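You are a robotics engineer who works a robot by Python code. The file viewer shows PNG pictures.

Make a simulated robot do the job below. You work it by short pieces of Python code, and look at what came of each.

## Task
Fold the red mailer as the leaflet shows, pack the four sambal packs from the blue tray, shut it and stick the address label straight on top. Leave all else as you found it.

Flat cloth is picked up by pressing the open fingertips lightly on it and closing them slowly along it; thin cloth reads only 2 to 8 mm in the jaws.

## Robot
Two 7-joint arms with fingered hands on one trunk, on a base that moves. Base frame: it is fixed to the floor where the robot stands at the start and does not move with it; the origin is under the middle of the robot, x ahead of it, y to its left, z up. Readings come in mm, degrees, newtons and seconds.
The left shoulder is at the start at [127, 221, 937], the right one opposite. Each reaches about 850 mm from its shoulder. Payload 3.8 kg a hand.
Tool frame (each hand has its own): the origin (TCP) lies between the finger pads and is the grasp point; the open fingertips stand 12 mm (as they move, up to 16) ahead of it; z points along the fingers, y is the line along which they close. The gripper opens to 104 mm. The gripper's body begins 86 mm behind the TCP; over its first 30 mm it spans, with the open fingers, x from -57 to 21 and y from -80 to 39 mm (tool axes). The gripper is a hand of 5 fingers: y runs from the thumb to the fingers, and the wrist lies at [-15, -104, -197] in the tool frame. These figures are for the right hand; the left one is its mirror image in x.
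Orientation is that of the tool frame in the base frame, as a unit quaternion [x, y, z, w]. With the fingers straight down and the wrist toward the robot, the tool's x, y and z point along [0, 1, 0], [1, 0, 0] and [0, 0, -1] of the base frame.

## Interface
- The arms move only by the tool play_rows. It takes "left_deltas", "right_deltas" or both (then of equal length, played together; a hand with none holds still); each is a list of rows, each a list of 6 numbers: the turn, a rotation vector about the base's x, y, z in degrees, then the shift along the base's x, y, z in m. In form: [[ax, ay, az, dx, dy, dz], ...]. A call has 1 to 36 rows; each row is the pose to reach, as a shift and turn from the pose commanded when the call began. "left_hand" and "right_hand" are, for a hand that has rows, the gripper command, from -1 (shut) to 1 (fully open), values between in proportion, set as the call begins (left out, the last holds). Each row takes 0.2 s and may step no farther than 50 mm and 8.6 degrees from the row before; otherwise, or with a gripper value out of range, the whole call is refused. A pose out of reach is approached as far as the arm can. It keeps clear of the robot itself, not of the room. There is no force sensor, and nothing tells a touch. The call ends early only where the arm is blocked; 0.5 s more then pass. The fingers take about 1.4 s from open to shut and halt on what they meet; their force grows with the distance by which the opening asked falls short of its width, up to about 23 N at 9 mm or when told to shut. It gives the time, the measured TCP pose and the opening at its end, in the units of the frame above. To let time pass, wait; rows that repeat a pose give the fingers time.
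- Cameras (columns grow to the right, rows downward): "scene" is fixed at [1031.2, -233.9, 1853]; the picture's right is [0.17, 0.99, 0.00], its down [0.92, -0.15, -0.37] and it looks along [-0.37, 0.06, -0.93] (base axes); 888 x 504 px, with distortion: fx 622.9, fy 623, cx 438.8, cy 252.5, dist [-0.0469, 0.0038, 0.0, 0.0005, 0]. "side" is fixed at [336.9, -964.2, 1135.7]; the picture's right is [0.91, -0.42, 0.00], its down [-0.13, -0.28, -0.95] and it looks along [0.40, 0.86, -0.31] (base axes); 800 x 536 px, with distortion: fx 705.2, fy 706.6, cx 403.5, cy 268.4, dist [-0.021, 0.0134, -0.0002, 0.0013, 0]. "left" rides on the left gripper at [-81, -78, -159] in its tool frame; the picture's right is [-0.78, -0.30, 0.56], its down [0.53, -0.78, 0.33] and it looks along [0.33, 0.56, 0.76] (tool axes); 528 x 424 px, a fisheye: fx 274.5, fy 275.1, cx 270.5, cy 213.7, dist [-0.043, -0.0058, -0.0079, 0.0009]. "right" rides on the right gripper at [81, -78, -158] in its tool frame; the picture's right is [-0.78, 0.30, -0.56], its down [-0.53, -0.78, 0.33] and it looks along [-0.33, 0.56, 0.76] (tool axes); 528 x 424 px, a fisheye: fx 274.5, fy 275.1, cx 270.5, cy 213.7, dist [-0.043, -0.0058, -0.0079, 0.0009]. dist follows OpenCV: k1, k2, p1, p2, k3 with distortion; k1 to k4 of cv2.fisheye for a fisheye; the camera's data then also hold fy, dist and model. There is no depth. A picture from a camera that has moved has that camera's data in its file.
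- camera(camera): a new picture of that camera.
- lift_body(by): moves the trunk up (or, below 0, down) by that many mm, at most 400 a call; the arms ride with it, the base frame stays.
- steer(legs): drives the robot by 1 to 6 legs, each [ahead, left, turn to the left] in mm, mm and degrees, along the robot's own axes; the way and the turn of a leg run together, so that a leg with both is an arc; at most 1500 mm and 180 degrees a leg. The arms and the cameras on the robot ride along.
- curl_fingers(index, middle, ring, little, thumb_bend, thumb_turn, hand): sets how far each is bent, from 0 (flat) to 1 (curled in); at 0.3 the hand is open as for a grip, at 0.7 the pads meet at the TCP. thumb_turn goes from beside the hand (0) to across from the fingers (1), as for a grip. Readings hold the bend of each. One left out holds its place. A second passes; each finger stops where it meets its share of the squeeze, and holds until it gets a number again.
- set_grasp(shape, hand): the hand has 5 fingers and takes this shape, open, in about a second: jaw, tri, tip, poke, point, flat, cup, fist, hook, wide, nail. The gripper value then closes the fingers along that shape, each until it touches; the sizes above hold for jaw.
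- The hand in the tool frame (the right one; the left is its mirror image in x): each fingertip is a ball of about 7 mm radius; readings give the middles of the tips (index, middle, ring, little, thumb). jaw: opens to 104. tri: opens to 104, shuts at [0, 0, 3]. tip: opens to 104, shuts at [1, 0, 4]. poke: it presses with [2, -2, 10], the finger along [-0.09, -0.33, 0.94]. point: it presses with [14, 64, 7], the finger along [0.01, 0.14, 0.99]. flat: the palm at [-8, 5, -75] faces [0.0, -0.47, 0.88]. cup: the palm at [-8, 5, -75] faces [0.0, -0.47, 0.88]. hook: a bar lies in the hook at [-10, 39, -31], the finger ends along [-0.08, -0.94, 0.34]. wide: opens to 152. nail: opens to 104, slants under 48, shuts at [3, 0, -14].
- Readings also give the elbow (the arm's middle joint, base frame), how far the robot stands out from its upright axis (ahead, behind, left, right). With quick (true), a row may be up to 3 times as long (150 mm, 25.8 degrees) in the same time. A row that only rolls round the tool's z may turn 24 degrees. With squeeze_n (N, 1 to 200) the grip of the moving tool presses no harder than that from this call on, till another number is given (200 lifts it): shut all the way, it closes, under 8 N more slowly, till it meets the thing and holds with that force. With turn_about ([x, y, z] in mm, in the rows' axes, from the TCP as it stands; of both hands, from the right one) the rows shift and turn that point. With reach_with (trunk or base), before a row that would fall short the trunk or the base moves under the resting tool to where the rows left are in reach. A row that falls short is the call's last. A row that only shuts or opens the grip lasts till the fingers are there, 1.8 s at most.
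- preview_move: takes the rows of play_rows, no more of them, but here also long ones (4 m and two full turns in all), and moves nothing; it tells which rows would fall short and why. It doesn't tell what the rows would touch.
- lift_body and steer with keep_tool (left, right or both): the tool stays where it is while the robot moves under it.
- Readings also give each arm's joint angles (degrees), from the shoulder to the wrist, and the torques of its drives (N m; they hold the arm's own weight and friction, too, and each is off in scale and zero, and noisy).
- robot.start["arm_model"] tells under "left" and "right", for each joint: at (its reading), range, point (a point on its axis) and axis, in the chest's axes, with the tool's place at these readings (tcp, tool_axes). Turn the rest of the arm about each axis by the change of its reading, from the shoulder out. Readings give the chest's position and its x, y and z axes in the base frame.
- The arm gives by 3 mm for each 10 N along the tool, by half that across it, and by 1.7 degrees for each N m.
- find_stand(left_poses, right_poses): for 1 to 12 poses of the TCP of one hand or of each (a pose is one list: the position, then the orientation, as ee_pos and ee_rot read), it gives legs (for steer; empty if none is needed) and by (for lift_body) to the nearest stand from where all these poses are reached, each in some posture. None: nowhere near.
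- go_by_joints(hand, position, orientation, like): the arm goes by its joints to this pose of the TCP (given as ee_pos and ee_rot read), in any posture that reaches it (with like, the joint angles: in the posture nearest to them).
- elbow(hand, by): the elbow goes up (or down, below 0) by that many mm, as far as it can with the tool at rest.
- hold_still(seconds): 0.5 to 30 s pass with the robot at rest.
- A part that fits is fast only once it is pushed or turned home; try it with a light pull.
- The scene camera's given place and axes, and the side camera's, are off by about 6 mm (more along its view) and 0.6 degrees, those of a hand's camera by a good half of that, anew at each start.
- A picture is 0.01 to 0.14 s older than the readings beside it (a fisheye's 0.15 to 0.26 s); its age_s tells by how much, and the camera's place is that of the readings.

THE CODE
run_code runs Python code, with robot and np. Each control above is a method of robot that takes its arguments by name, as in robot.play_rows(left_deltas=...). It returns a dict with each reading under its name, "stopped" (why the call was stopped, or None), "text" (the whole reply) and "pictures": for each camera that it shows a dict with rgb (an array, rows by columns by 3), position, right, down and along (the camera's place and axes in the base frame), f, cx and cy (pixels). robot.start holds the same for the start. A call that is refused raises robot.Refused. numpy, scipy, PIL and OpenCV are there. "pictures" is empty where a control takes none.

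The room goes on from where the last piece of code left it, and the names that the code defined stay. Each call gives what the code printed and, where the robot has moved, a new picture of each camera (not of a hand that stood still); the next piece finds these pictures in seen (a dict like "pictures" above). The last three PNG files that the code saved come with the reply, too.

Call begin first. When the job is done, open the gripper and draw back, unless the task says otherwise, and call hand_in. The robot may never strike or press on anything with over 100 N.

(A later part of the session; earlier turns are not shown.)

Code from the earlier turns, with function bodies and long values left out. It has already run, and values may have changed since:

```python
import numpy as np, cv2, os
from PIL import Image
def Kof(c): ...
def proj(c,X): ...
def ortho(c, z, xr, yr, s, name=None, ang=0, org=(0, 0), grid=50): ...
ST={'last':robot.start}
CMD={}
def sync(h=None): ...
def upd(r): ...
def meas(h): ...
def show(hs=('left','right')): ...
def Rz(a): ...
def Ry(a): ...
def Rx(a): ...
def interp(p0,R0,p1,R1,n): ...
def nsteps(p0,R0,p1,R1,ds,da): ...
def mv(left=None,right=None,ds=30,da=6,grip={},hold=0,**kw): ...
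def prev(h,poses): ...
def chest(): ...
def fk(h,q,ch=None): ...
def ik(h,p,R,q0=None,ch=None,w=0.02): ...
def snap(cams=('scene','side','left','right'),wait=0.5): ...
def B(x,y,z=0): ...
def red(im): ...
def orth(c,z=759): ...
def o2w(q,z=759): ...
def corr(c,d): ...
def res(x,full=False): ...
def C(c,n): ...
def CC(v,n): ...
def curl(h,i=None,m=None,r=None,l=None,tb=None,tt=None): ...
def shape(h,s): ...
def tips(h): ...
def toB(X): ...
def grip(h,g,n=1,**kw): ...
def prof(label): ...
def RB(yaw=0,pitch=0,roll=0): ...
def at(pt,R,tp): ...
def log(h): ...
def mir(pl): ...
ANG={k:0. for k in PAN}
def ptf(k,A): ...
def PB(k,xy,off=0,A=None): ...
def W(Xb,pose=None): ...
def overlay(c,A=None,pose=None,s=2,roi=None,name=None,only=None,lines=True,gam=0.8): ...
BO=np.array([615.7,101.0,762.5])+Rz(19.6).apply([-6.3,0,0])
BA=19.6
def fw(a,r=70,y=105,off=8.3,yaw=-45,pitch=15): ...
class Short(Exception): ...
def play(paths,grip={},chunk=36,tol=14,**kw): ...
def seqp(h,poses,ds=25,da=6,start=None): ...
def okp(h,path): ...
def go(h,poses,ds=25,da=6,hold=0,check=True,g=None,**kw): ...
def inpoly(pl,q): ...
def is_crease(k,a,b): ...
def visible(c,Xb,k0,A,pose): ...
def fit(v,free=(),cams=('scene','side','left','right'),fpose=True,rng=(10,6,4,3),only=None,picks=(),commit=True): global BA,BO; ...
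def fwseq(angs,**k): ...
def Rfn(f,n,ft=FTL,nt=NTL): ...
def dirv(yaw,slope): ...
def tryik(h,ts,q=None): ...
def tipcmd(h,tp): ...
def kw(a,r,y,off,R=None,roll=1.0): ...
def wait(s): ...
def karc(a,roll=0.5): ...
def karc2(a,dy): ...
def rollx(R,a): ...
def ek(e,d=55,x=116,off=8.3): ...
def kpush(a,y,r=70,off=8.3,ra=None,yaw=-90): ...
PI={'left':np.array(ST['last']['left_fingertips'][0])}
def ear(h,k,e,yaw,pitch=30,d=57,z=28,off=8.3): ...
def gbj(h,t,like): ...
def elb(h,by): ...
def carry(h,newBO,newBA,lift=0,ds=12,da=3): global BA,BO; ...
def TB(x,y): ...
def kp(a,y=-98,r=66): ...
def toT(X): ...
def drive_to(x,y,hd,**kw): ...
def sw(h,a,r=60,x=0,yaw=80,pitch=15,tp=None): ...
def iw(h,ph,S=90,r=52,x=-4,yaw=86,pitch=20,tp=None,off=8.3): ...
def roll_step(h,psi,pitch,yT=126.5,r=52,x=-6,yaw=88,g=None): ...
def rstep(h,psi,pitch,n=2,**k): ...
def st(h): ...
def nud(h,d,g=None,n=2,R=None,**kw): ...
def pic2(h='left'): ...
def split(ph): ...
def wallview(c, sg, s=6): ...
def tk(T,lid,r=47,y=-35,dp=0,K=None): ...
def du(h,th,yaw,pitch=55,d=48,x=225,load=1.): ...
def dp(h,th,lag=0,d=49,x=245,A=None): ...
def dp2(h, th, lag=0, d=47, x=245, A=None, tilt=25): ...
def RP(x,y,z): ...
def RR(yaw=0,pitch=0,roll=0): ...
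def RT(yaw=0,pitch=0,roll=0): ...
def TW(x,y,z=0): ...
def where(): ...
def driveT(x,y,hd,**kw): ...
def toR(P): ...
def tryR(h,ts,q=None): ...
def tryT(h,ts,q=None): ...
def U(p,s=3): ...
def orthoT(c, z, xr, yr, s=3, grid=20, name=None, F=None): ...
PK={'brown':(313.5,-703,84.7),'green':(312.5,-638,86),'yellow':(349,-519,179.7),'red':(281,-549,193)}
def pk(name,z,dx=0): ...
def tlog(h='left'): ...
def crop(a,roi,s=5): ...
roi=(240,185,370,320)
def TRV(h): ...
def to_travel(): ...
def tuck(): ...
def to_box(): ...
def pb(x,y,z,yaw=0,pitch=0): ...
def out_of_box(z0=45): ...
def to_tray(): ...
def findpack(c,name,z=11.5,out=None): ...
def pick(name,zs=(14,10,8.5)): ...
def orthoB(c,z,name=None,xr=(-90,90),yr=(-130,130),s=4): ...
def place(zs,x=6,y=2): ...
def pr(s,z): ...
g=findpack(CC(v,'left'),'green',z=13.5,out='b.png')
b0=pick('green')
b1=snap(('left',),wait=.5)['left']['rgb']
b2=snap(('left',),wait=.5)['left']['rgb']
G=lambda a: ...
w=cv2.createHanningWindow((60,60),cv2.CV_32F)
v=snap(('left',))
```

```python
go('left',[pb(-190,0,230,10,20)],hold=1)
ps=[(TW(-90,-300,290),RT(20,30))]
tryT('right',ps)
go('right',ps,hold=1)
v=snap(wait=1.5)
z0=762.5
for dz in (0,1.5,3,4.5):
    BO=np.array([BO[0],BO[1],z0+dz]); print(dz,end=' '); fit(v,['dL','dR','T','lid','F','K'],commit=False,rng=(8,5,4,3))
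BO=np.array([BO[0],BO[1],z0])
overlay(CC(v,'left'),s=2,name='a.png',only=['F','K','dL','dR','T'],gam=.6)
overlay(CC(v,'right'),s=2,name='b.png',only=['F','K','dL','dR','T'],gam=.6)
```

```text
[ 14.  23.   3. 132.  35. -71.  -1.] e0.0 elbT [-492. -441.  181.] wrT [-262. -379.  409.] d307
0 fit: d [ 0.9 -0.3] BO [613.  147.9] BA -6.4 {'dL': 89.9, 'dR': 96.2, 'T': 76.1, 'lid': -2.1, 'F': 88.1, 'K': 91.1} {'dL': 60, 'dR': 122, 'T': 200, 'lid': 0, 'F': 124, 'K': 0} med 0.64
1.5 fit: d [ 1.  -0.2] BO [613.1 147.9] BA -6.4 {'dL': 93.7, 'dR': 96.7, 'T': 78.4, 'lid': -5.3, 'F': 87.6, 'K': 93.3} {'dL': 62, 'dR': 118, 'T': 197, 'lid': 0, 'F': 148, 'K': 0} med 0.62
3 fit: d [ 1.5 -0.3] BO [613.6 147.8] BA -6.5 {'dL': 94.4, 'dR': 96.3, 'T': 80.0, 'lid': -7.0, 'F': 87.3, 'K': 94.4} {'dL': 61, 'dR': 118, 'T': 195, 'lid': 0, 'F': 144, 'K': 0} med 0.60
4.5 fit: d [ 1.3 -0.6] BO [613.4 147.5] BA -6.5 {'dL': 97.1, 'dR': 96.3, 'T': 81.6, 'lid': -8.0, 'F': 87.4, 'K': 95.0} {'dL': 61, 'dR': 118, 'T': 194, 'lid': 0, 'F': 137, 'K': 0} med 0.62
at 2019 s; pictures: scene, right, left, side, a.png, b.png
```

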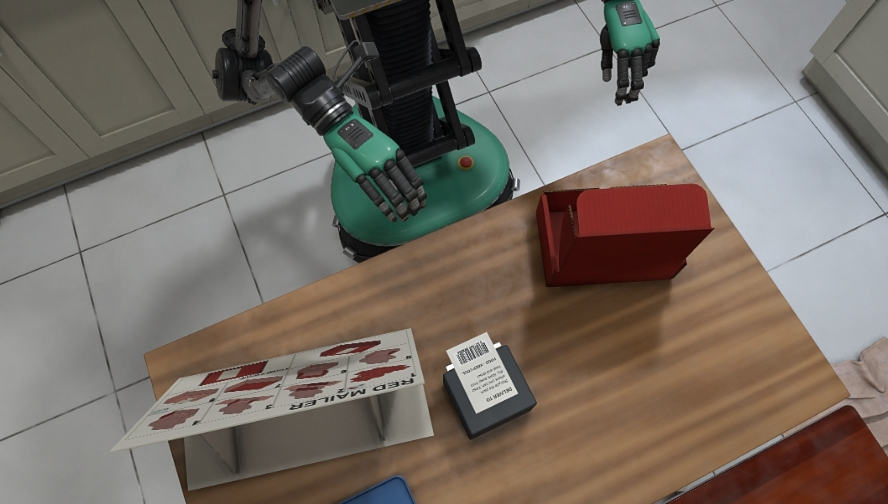

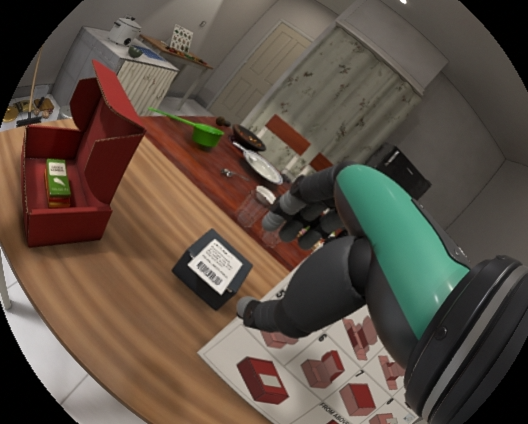

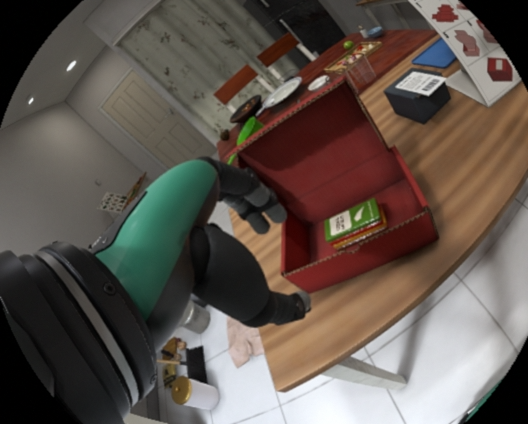

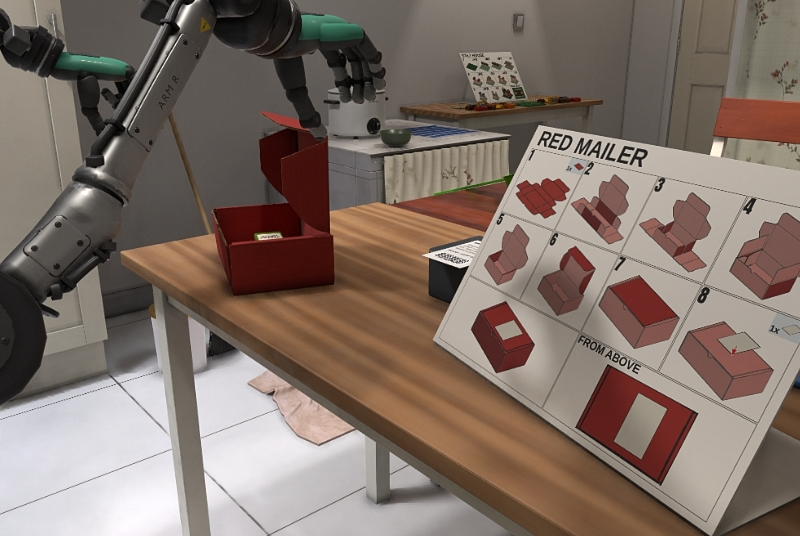

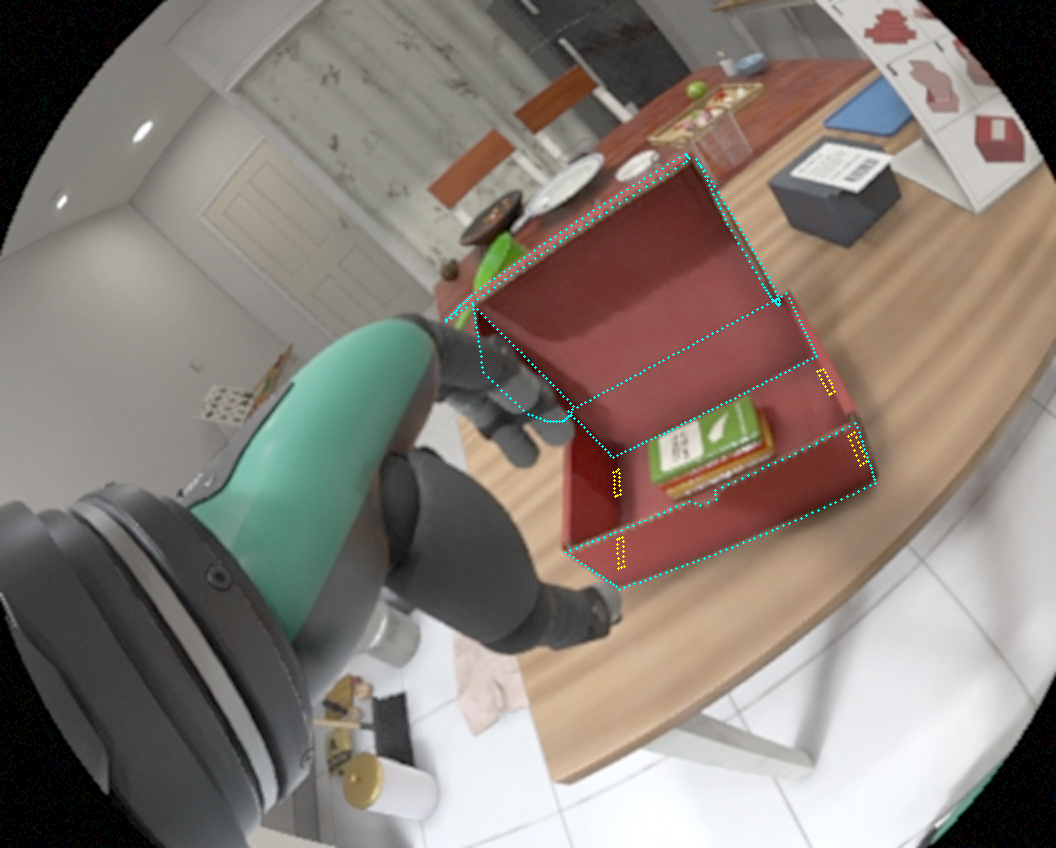

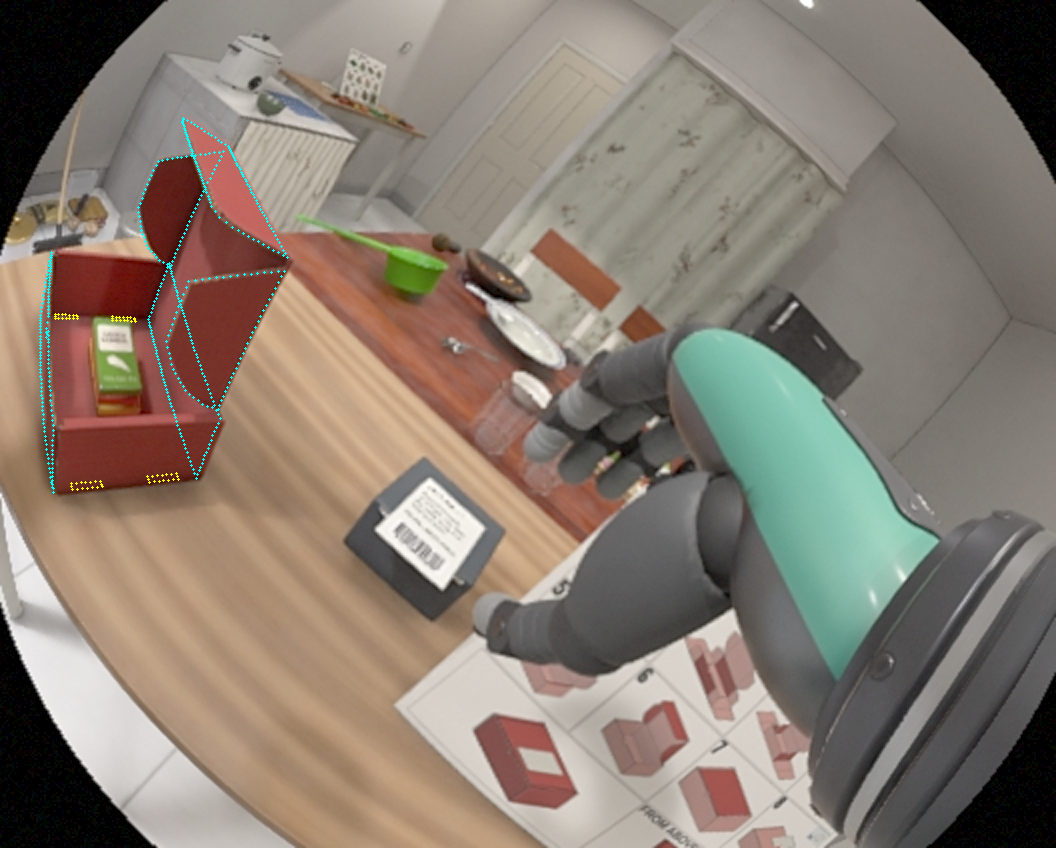

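```python
fit(v,['dL','dR','T','lid','F'],rng=(8,5,4,3))
go('left',[at(B(-120,0,330),RB(10,15),[0,0,0])],hold=1)
go('right',[(TW(-110,-300,300),RT(30,30))],hold=1)
print(toB(CMD['left'][0]),toT(CMD['right'][0]))
HX,HZ,LL=76.5,78.,149.5
def vcp(phi,T,r=50,D=66,y=0,lift=0):
    f=np.radians(phi); t=np.radians(T); u=np.array([-np.sin(f),np.cos(f)]); n=np.array([np.cos(f),np.sin(f)])
    Cc=np.array([HX,HZ])+LL*u
    a=r*np.cos(t)+8.3*np.sin(t); b=-r*np.sin(t)+8.3*np.cos(t)
    af=a-np.sqrt(D**2-(8.3-b)**2)
    Pt=Cc+a*u+b*n; Pf=Cc+af*u+8.3*n; d=(Pf-Pt)/D; pitch=np.degrees(np.arctan2(d[1],d[0]))
    M=(Pt+Pf)/2-lift*np.array([d[1],-d[0]])
    tip=Cc+71*(np.cos(t)*u-np.sin(t)*n)
    return M,pitch,Pt,Pf,-af,tip
def vc(phi,T,r=50,D=66,y=0,lift=0):
    M,pitch,*_=vcp(phi,T,r,D,y,lift); return at(B(M[0],y,M[1]),RB(0,pitch),[0.3,0,3.5])
for ph,T in [(0,76),(20,84),(45,88),(58,108),(66,108)]: print(ph,T,[np.round(x,0) for x in vcp(ph,T)])
print(np.round((Rz(-BA)*RB(0,20)).as_matrix().T,2))
```

```text
fit: d [ 0.7 -0.3] BO [612.9 147.9] BA -6.4 {'dL': 89.9, 'dR': 95.4, 'T': 75.2, 'lid': 0.7, 'F': 88.2} {'dL': 54, 'dR': 128, 'T': 200, 'lid': 0, 'F': 125} med 0.59
[-120.    0.  330.] [-110. -300.  300.]
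0 76 [array([ 57., 229.]), np.float64(-34.0), array([ 30., 248.]), array([ 85., 211.]), np.float64(17.0), array([  8., 245.])]
20 84 [array([  7., 209.]), np.float64(-10.0), array([-25., 214.]), array([ 40., 203.]), np.float64(20.0), array([-44., 201.])]
45 88 [array([-40., 165.]), np.float64(16.0), array([-71., 156.]), array([ -8., 174.]), np.float64(21.0), array([-81., 135.])]
58 108 [array([-42., 127.]), np.float64(30.0), array([-70., 111.]), array([-13., 144.]), np.float64(38.0), array([-67.,  88.])]
66 108 [array([-48., 110.]), np.float64(38.0), array([-74.,  90.]), array([-22., 131.]), np.float64(38.0), array([-67.,  68.])]
[[ 0.   1.   0. ]
 [ 0.9 -0.   0.3]
 [ 0.3 -0.  -0.9]]
at 2021 s; pictures: scene, right, left, side
```

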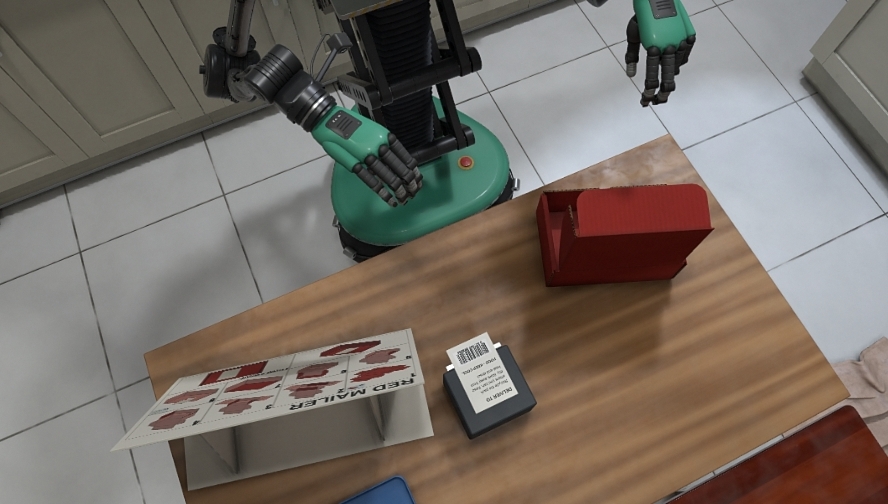

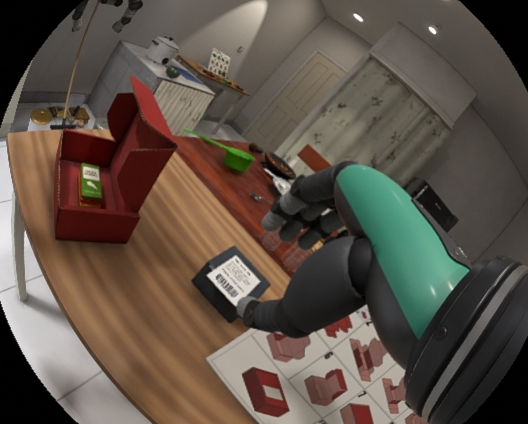

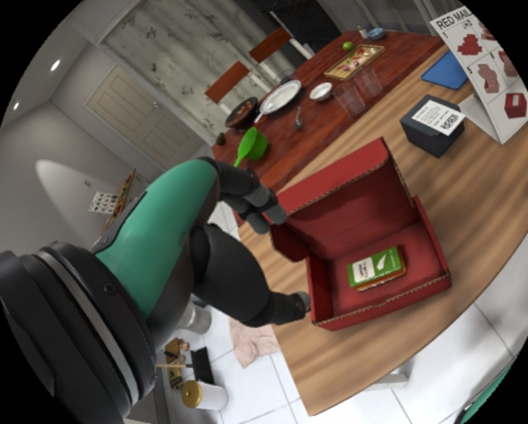

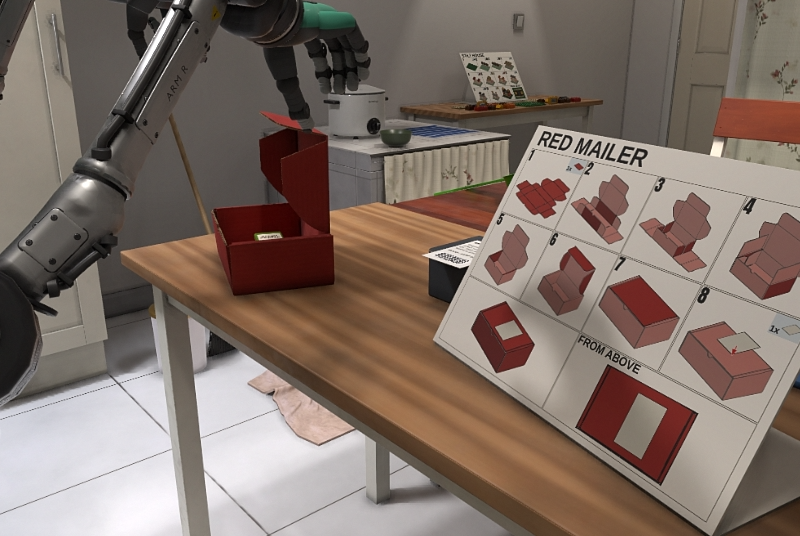

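```python
driveT(-460,-100,0); show()
print(toB(CMD['left'][0]),toT(CMD['right'][0]))
tryik('left',[vc(0,76,lift=40),vc(0,76),vc(20,84),vc(45,88),vc(58,108),vc(66,108)])
def stop(x=86.5,y=-15,z=45,yaw=88,pitch=0): return at(B(x,y,z),RB(yaw,pitch),PI['right'])
tryik('right',[stop(120,-150,200,70,15),stop(110,-100,100,85,5),stop()])
tryT('right',[stop(120,-150,200,70,15),stop(110,-100,100,85,5),stop()])
```

```text
[189.5, -124.1, 15.2]
robot T [-464. -102.] hd T 0.0 chest z 1207.1 out [560.0, 380.0, 410.0, 433.0]
left p [ 624.8  201.9 1094.5] err [0. 0. 0.] rerr [0. 0. 0.] w 55.2 q [ 34.  25.  -5. 128.  30. -99.  14.] elb [291. 261. 986.]
right p [ 714.1 -181.6 1063.1] err [0. 0. 0.] rerr [0. 0. 0.] w 51.9 q [ 13.  28.   8. 132.  51. -71.  -7.] elb [ 383. -447.  956.]
[  5.9  55.  332. ] [  26.9 -295.5  300.6]
[  72.   11.  -37.   65.   43. -115.    9.] e0.0 elb [-194.   43.  352.] wr [105.  15. 487.] d555
[  65.   15.  -36.   74.   44. -115.   11.] e0.0 elb [-216.   54.  320.] wr [ 83.  15. 454.] d531
[  40.   29.  -25.  113.   40. -101.   17.] e0.0 elb [-325.   89.  242.] wr [-61.  15. 425.] d393
[ -2.  33.  -7. 136.  28. -66.  10.] e0.0 elb [-495.   52.  194.] wr [-197.   15.  328.] d288
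[-18.  31.  -4. 133.  23. -36.   4.] e0.0 elb [-559.   16.  198.] wr [-233.   15.  248.] d302
[-25.  31.  -4. 130.  22. -19.   2.] e0.0 elb [-583.    6.  207.] wr [-254.   15.  203.] d320
[ 23.  22. -15. 113.  49. -74. -20.] e0.0 elb [-133. -560.  190.] wr [  75. -359.  347.] d392
[ 33.  15. -25.  89.  51. -75. -38.] e0.0 elb [-105. -509.  203.] wr [ 123. -285.  281.] d484
[ 40.   3. -34.  70.  43. -69. -38.] e0.0 elb [-100. -435.  218.] wr [ 110. -183.  242.] d542
[ 23.  22. -15. 113.  49. -74. -20.] e0.0 elbT [-314. -423.  190.] wrT [ -46. -313.  347.] d392
[ 33.  15. -25.  89.  51. -75. -38.] e0.0 elbT [-269. -386.  203.] wrT [  26. -262.  281.] d484
[ 40.   3. -34.  70.  43. -69. -38.] e0.0 elbT [-237. -319.  218.] wrT [  51. -161.  242.] d542
at 2024 s; pictures: scene, right, left, side
```

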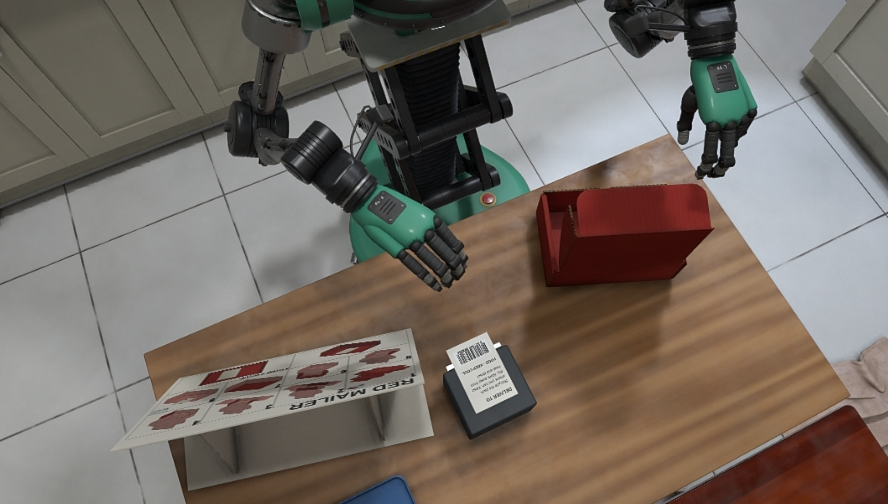

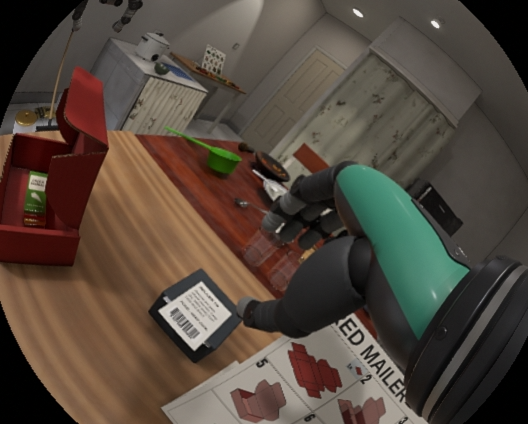

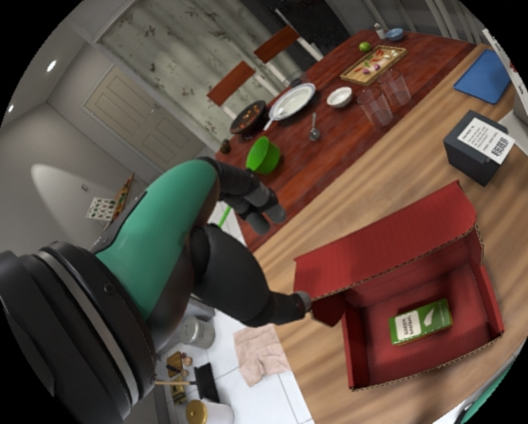

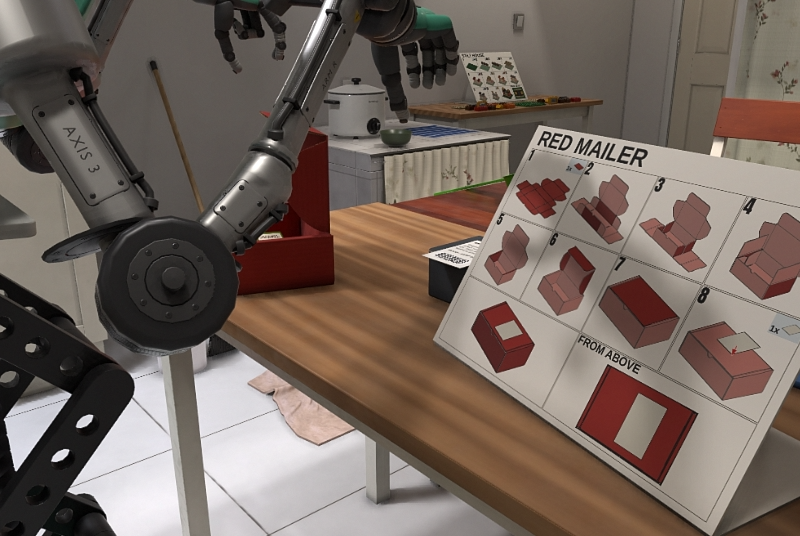

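```python
elb('left',110); 
shape('right','point')
go('right',[stop(60,-260,200,75,25)],hold=1)
elb('right',120); print(toB(ST['last']['right_elbow']))
grip('left',-0.02,n=2,squeeze_n=200); wait(1); print(ST['last']['left_fingertips'])
go('left',[at(B(30,0,310),RB(0,-10),[0,0,0]),vc(-2,73,lift=30)],hold=2); show()
v=snap(wait=1); fit(v,['dL','dR','T','lid','F'],rng=(8,5,4,3))
print(toB(tips('left'))[[0,1,4]].round(1))
overlay(CC(v,'right'),s=2,name='b.png',only=['F','K','dL','dR','T'],gam=.6)
```

```text
left p [ 624.3  201.6 1095.6] err [-0.5 -0.3  1.1] rerr [0. 0. 0.] w 55.2 q [ 47.  58. -26. 128.  49. -79.  37.] elb [ 234.  371. 1095.]
right p [ 634.8 -174.1  938. ] err [-1.8  0.7  2.3] rerr [ 0.  -0.1 -0.2] w 96.1 q [ -8.  64.  -2. 128.  89. -36. -34.] elb [ 349. -577. 1070.]
[-181.8 -749.2  307. ]
[[-7.7, 32.1, 3.8], [8.3, 32.1, 3.8], [24.6, -7.1, -55.6], [36.9, -8.1, -61.1], [0.3, -34.4, 2.9]]
left p [ 694.3  138.5 1020.5] err [-1.7  0.2  0. ] rerr [-0.1 -0.  -0. ] w 50.4 q [  81.   16.  -56.   59.   63. -108.   13.] elb [ 426.  228. 1154.]
right p [ 634.5 -173.9  938.2] err [-2.1  0.9  2.5] rerr [ 0.  -0.1 -0.2] w 96.1 q [ -8.  64.  -2. 128.  89. -36. -34.] elb [ 351. -577. 1072.]
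fit: d [-0.6  0.1] BO [612.3 148.1] BA -5.9 {'dL': 97.8, 'dR': 93.9, 'T': 75.4, 'lid': 0.3, 'F': 89.0} {'dL': 32, 'dR': 84, 'T': 108, 'lid': 0, 'F': 90} med 0.52
[[106.1  -9.3 235.4]
 [106.2   6.7 235.3]
 [ 53.9  -0.8 276.5]]
at 2037 s; pictures: scene, right, left, side, b.png
```

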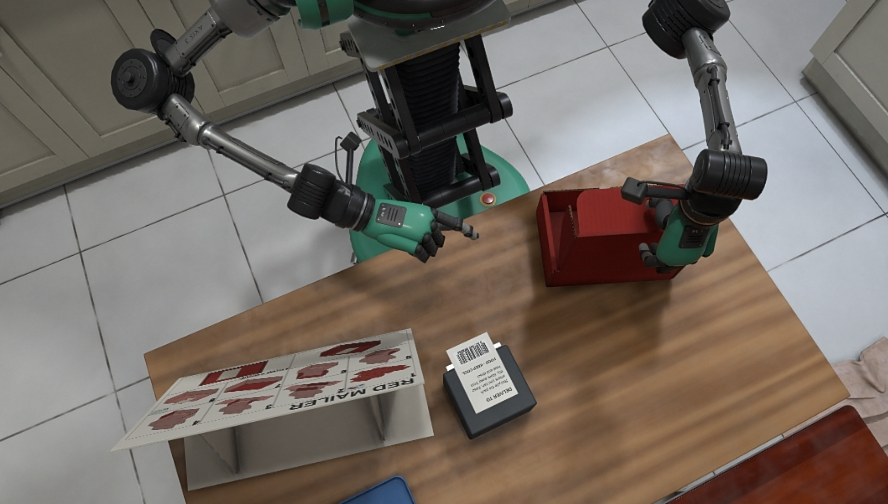

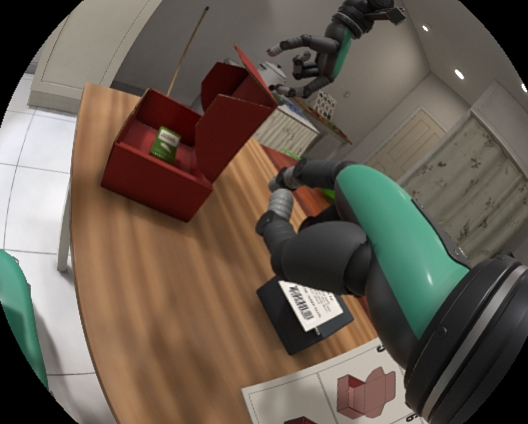

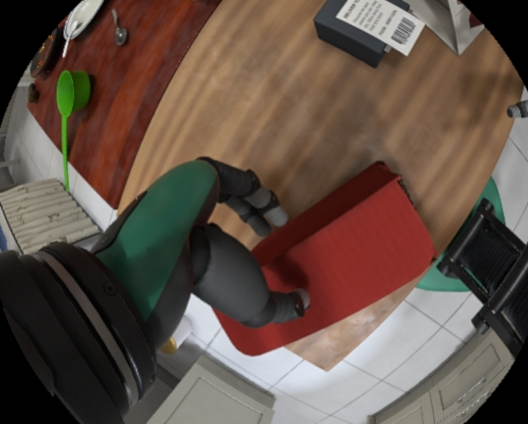

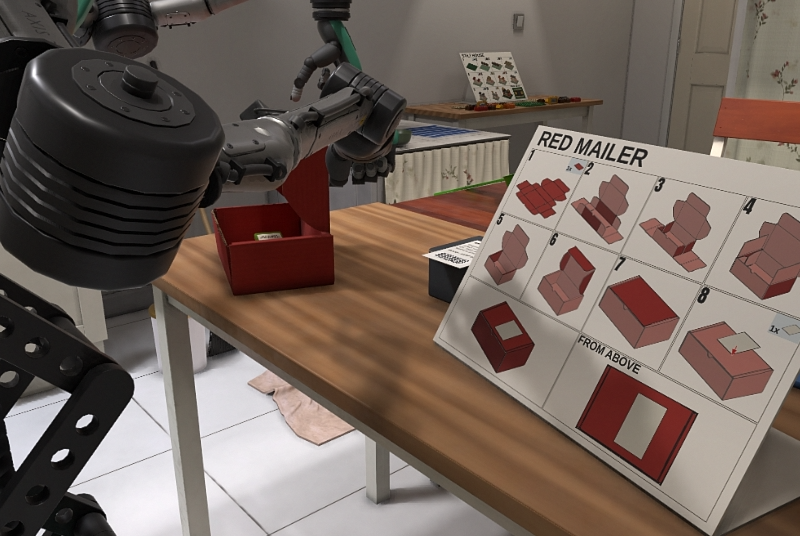

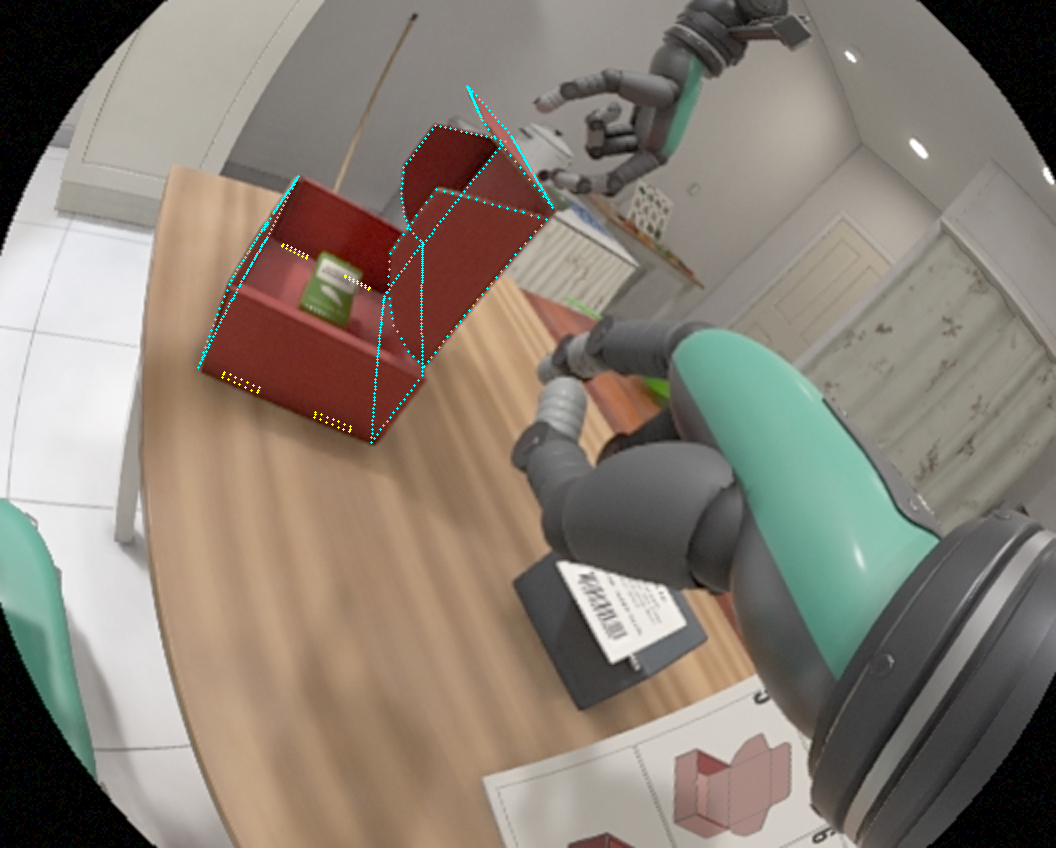

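```python
def chk(ph,T,free=('lid','T','dR','dL'),rng=(12,8,5,4,3),wait=.5):
    global v
    ANG['lid']=ph-(ANG['K']-90); ANG['T']=T
    v=snap(wait=wait); fit(v,list(free),rng=rng)
    print('phi %.1f'%(ANG['lid']+ANG['K']-90),'tuck tip',PB('T',(375,0)).round(1),'F top',PB('F',(-154.5,50)).round(1),'tips',toB(tips('left'))[[0,1,4]].round(1).tolist(),'err',Rz(-BA).apply(meas('left')[0]-CMD['left'][0]).round(1))
    c=CC(v,'right'); uv=proj(c,W(np.array([[-90,-120,0],[-90,120,0],[90,-120,0],[90,120,80],[0,110,200],[-90,110,150],[-90,-110,150],[50,-110,200.]]))); lo=np.maximum(uv.min(0)-10,0).astype(int); hi=np.minimum(uv.max(0)+10,[528,424]).astype(int)
    r=(lo[0],lo[1],hi[0],hi[1]); s=max(2,int(750/max(hi-lo)))
    Image.fromarray(np.hstack([overlay(c,s=s,roi=r,only=['F','K','dL','dR','T'],gam=.55),overlay(c,s=s,roi=r,lines=False,gam=.55)])).save('a.png')
ANG['dL']=92
go('left',[vc(-1,74,lift=12),vc(0,78),vc(3,86),vc(10,90),vc(18,90),vc(25,90)],ds=7,da=3,hold=2)
chk(25,88)
```

```text
fit: d [0.8 0.3] BO [613.1 148.3] BA -6.1 {'lid': 26.7, 'T': 86.8, 'dR': 93.3, 'dL': 87.1} {'lid': 0, 'T': 131, 'dR': 90, 'dL': 8} med 0.53
phi 26.0 tuck tip [-53.6   0.  183.6] F top [-77.9  50.   76.8] tips [[27.5, -10.3, 196.8], [26.8, 7.5, 196.2], [-37.9, -1.4, 200.0]] err [-0.9 -0.4  0.5]
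at 2042 s; pictures: scene, left, side, a.png
```

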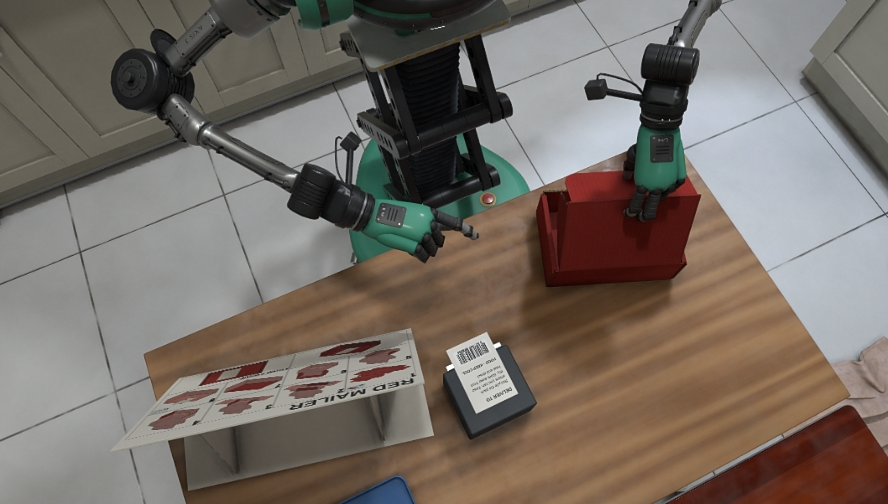

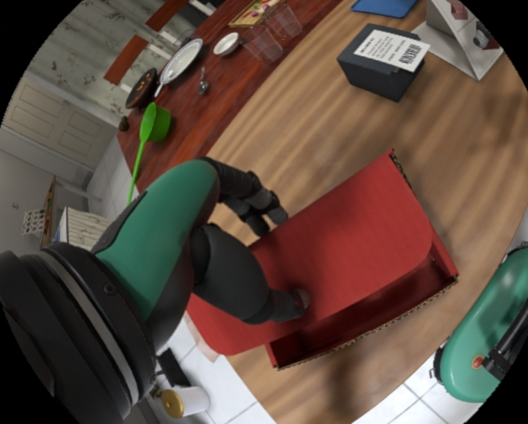

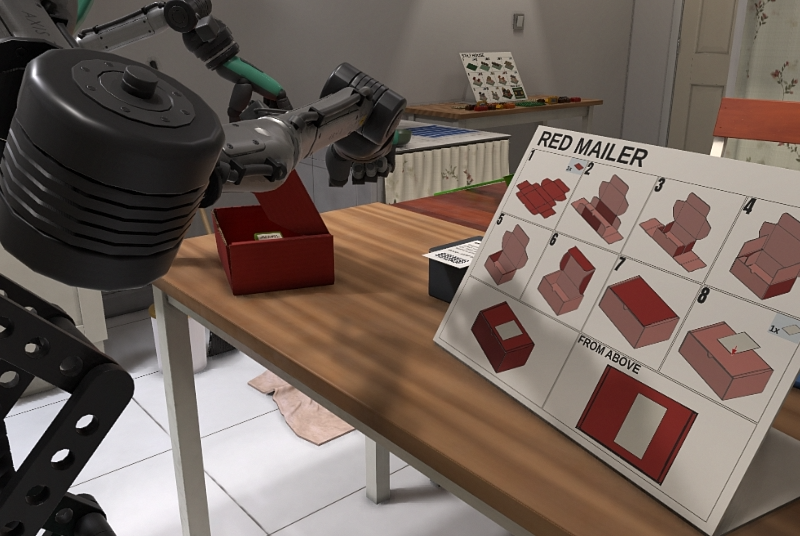

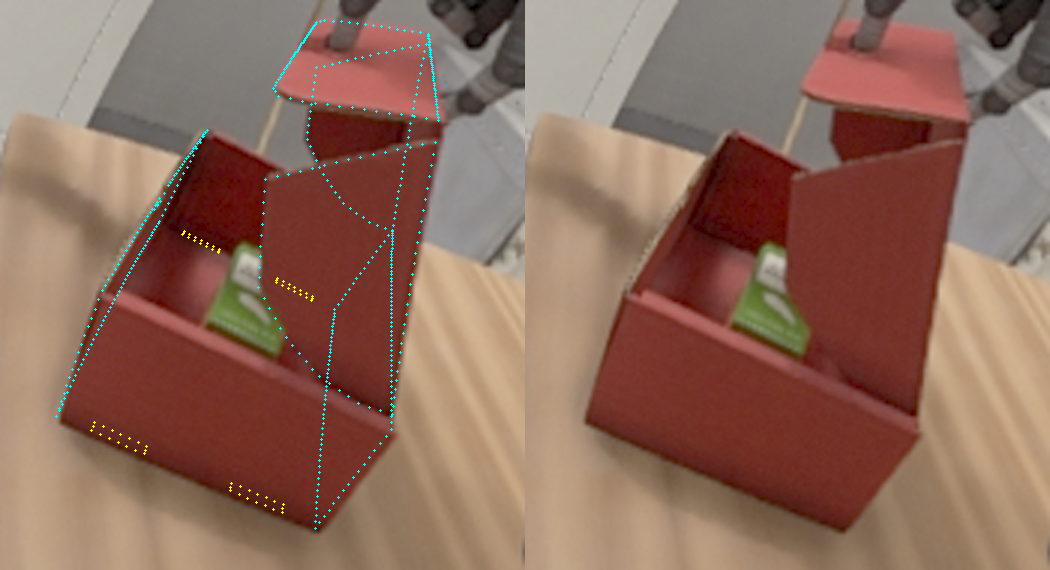

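```python
ANG['dL']=92
go('left',[vc(32,88),vc(38,87),vc(44,86),vc(50,85)],ds=7,da=3,hold=2)
chk(50,83,free=('lid','T','dR'))
overlay(CC(v,'scene'),s=5,roi=(520,140,730,300),name='b.png',lines=False,gam=.6)
overlay(CC(v,'left'),s=3,roi=(150,100,520,420),name='c.png',lines=False,gam=.6)
```

```text
fit: d [-0.5  1.1] BO [612.7 149.4] BA -6.2 {'lid': 50.9, 'T': 82.3, 'dR': 89.7} {'lid': 0, 'T': 150, 'dR': 67} med 0.58
phi 50.3 tuck tip [-89.8   0.  124.4] F top [-77.9  50.   76.8] tips [[-19.3, -10.1, 167.4], [-19.3, 7.8, 167.4], [-80.5, -1.7, 144.9]] err [-1.7  0.1  0.4]
at 2045 s; pictures: scene, left, side, a.png, b.png, c.png
```

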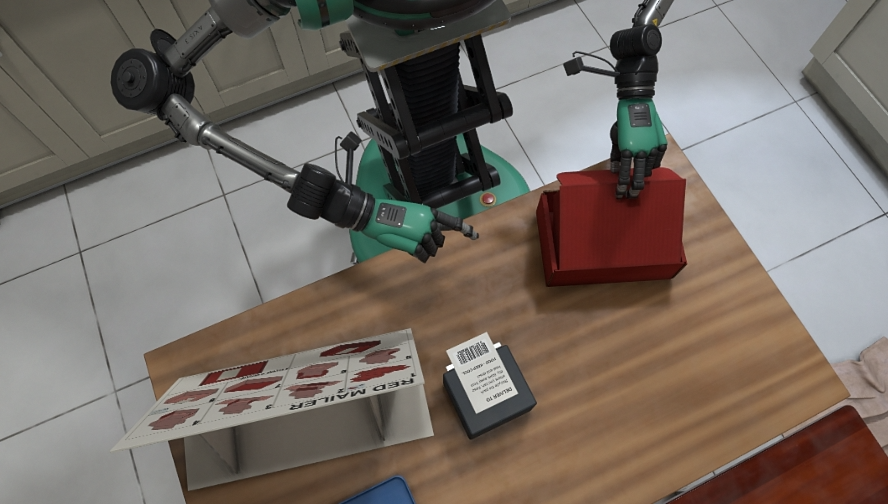

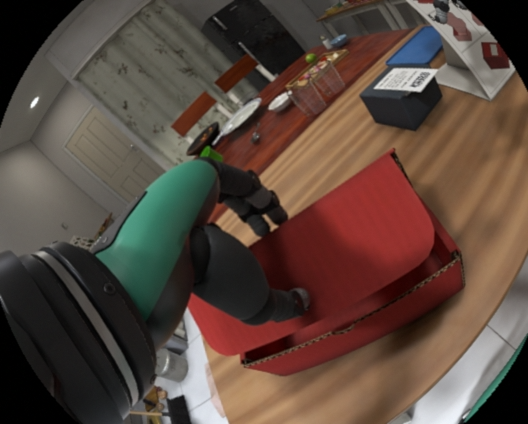

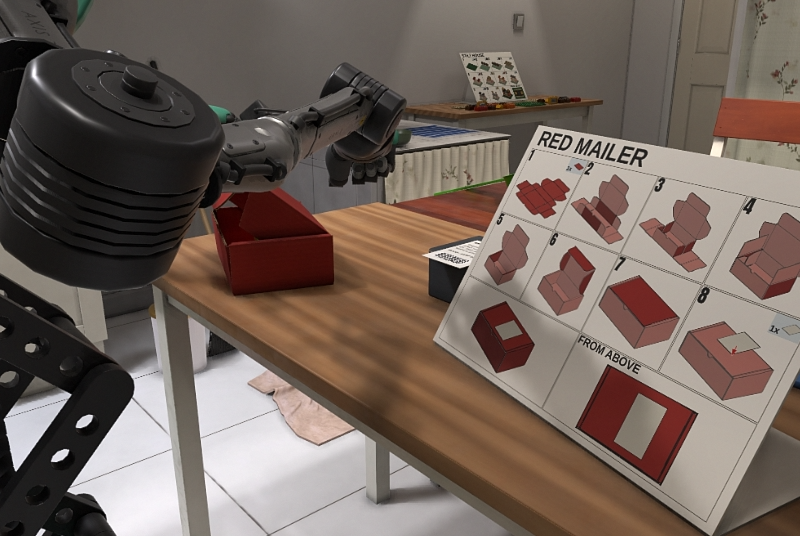

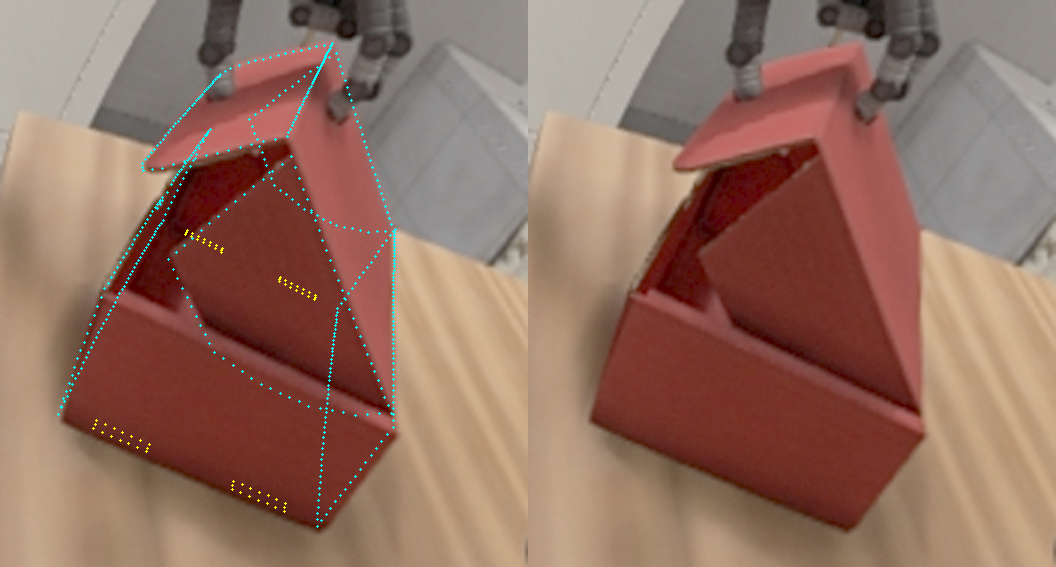

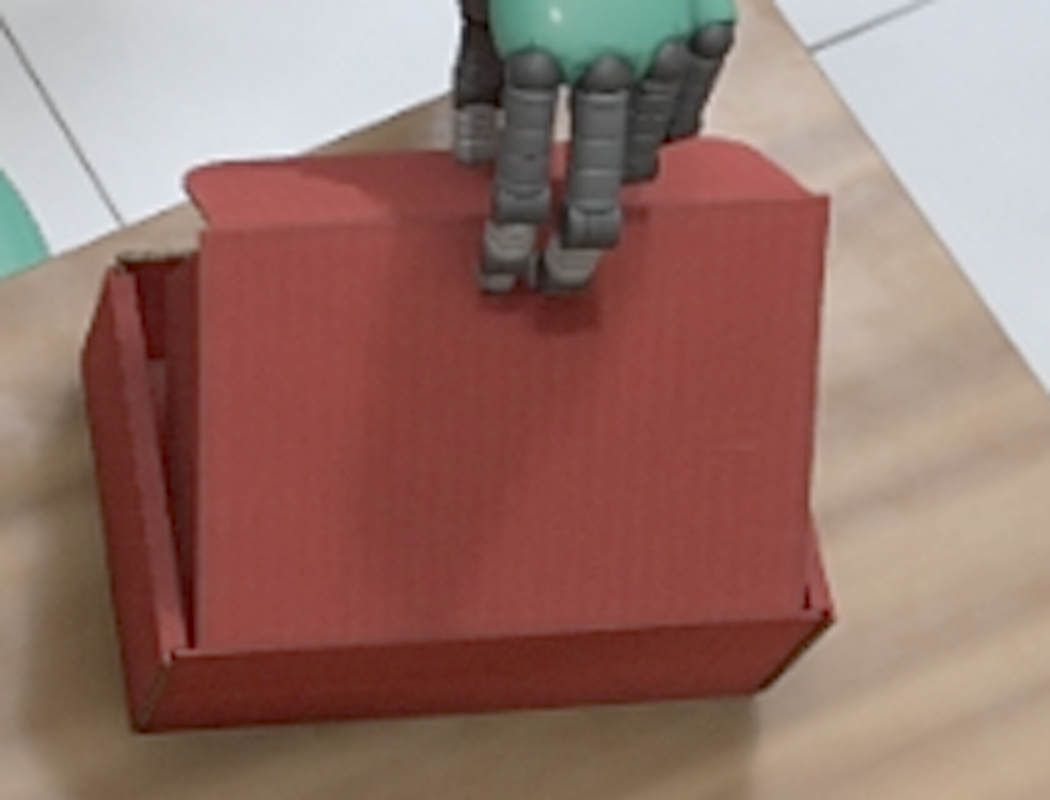

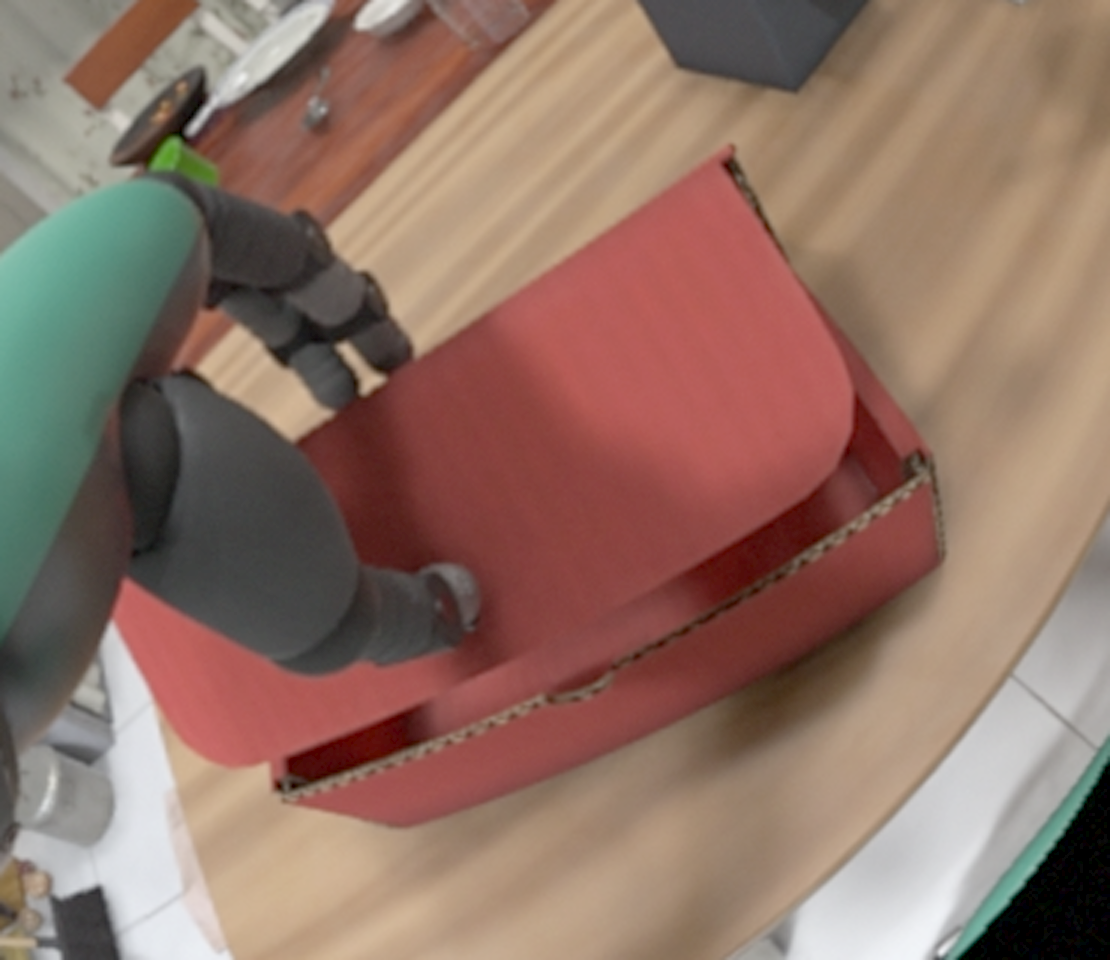

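```python
ps=[stop(110,-200,190,82,15),stop(120,-110,130,90,5),stop(112,-40,70,92,0),stop(104,-12,45,92,0)]
tryik('right',ps)
go('right',ps,ds=18,da=5,hold=2); show('right'); print(toB(tips('right')).round(0))
go('right',[stop(92,-12,45,92,0)],ds=4,hold=2); wait(.5); print(toB(tips('right'))[0])
chk(50,83,free=('lid','T'))
overlay(CC(v,'scene'),s=5,roi=(500,140,730,360),name='b.png',lines=False,gam=.6)
```

```text
[ 29.  46. -25. 108.  79. -61. -32.] e0.0 elb [-101. -654.  258.] wr [ 110. -414.  337.] d412
[ 46.  27. -40.  86.  69. -69. -37.] e0.0 elb [ -55. -545.  254.] wr [ 150. -293.  311.] d495
[ 52.  13. -47.  67.  63. -66. -40.] e0.0 elb [ -51. -468.  258.] wr [ 147. -206.  267.] d550
[ 52.   8. -49.  60.  61. -62. -41.] e0.0 elb [ -58. -441.  258.] wr [ 139. -178.  242.] d568
right p [722.4  64.  806.1] err [-2.2  0.9 -0.9] rerr [ 0.1 -0.2  0.1] w 96.1 q [ 53.   9. -52.  60.  63. -60. -40.] elb [ 511. -286. 1025.]
[[102. -10.  44.]
 [128. -80. 101.]
 [143. -83. 108.]
 [156. -82. 111.]
 [100. -43.  71.]]
[ 89.3 -10.5  43.9]
fit: d [0.1 0.1] BO [612.8 149.5] BA -6.2 {'lid': 51.3, 'T': 80.9} {'lid': 0, 'T': 121} med 0.90
phi 50.7 tuck tip [-91.4   0.  124.5] F top [-77.9  50.   76.8] tips [[-18.3, -10.3, 167.5], [-19.0, 7.3, 167.3], [-80.7, -1.8, 145.4]] err [-1.7  0.3  0.3]
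at 2052 s; pictures: scene, right, side, a.png, b.png
```

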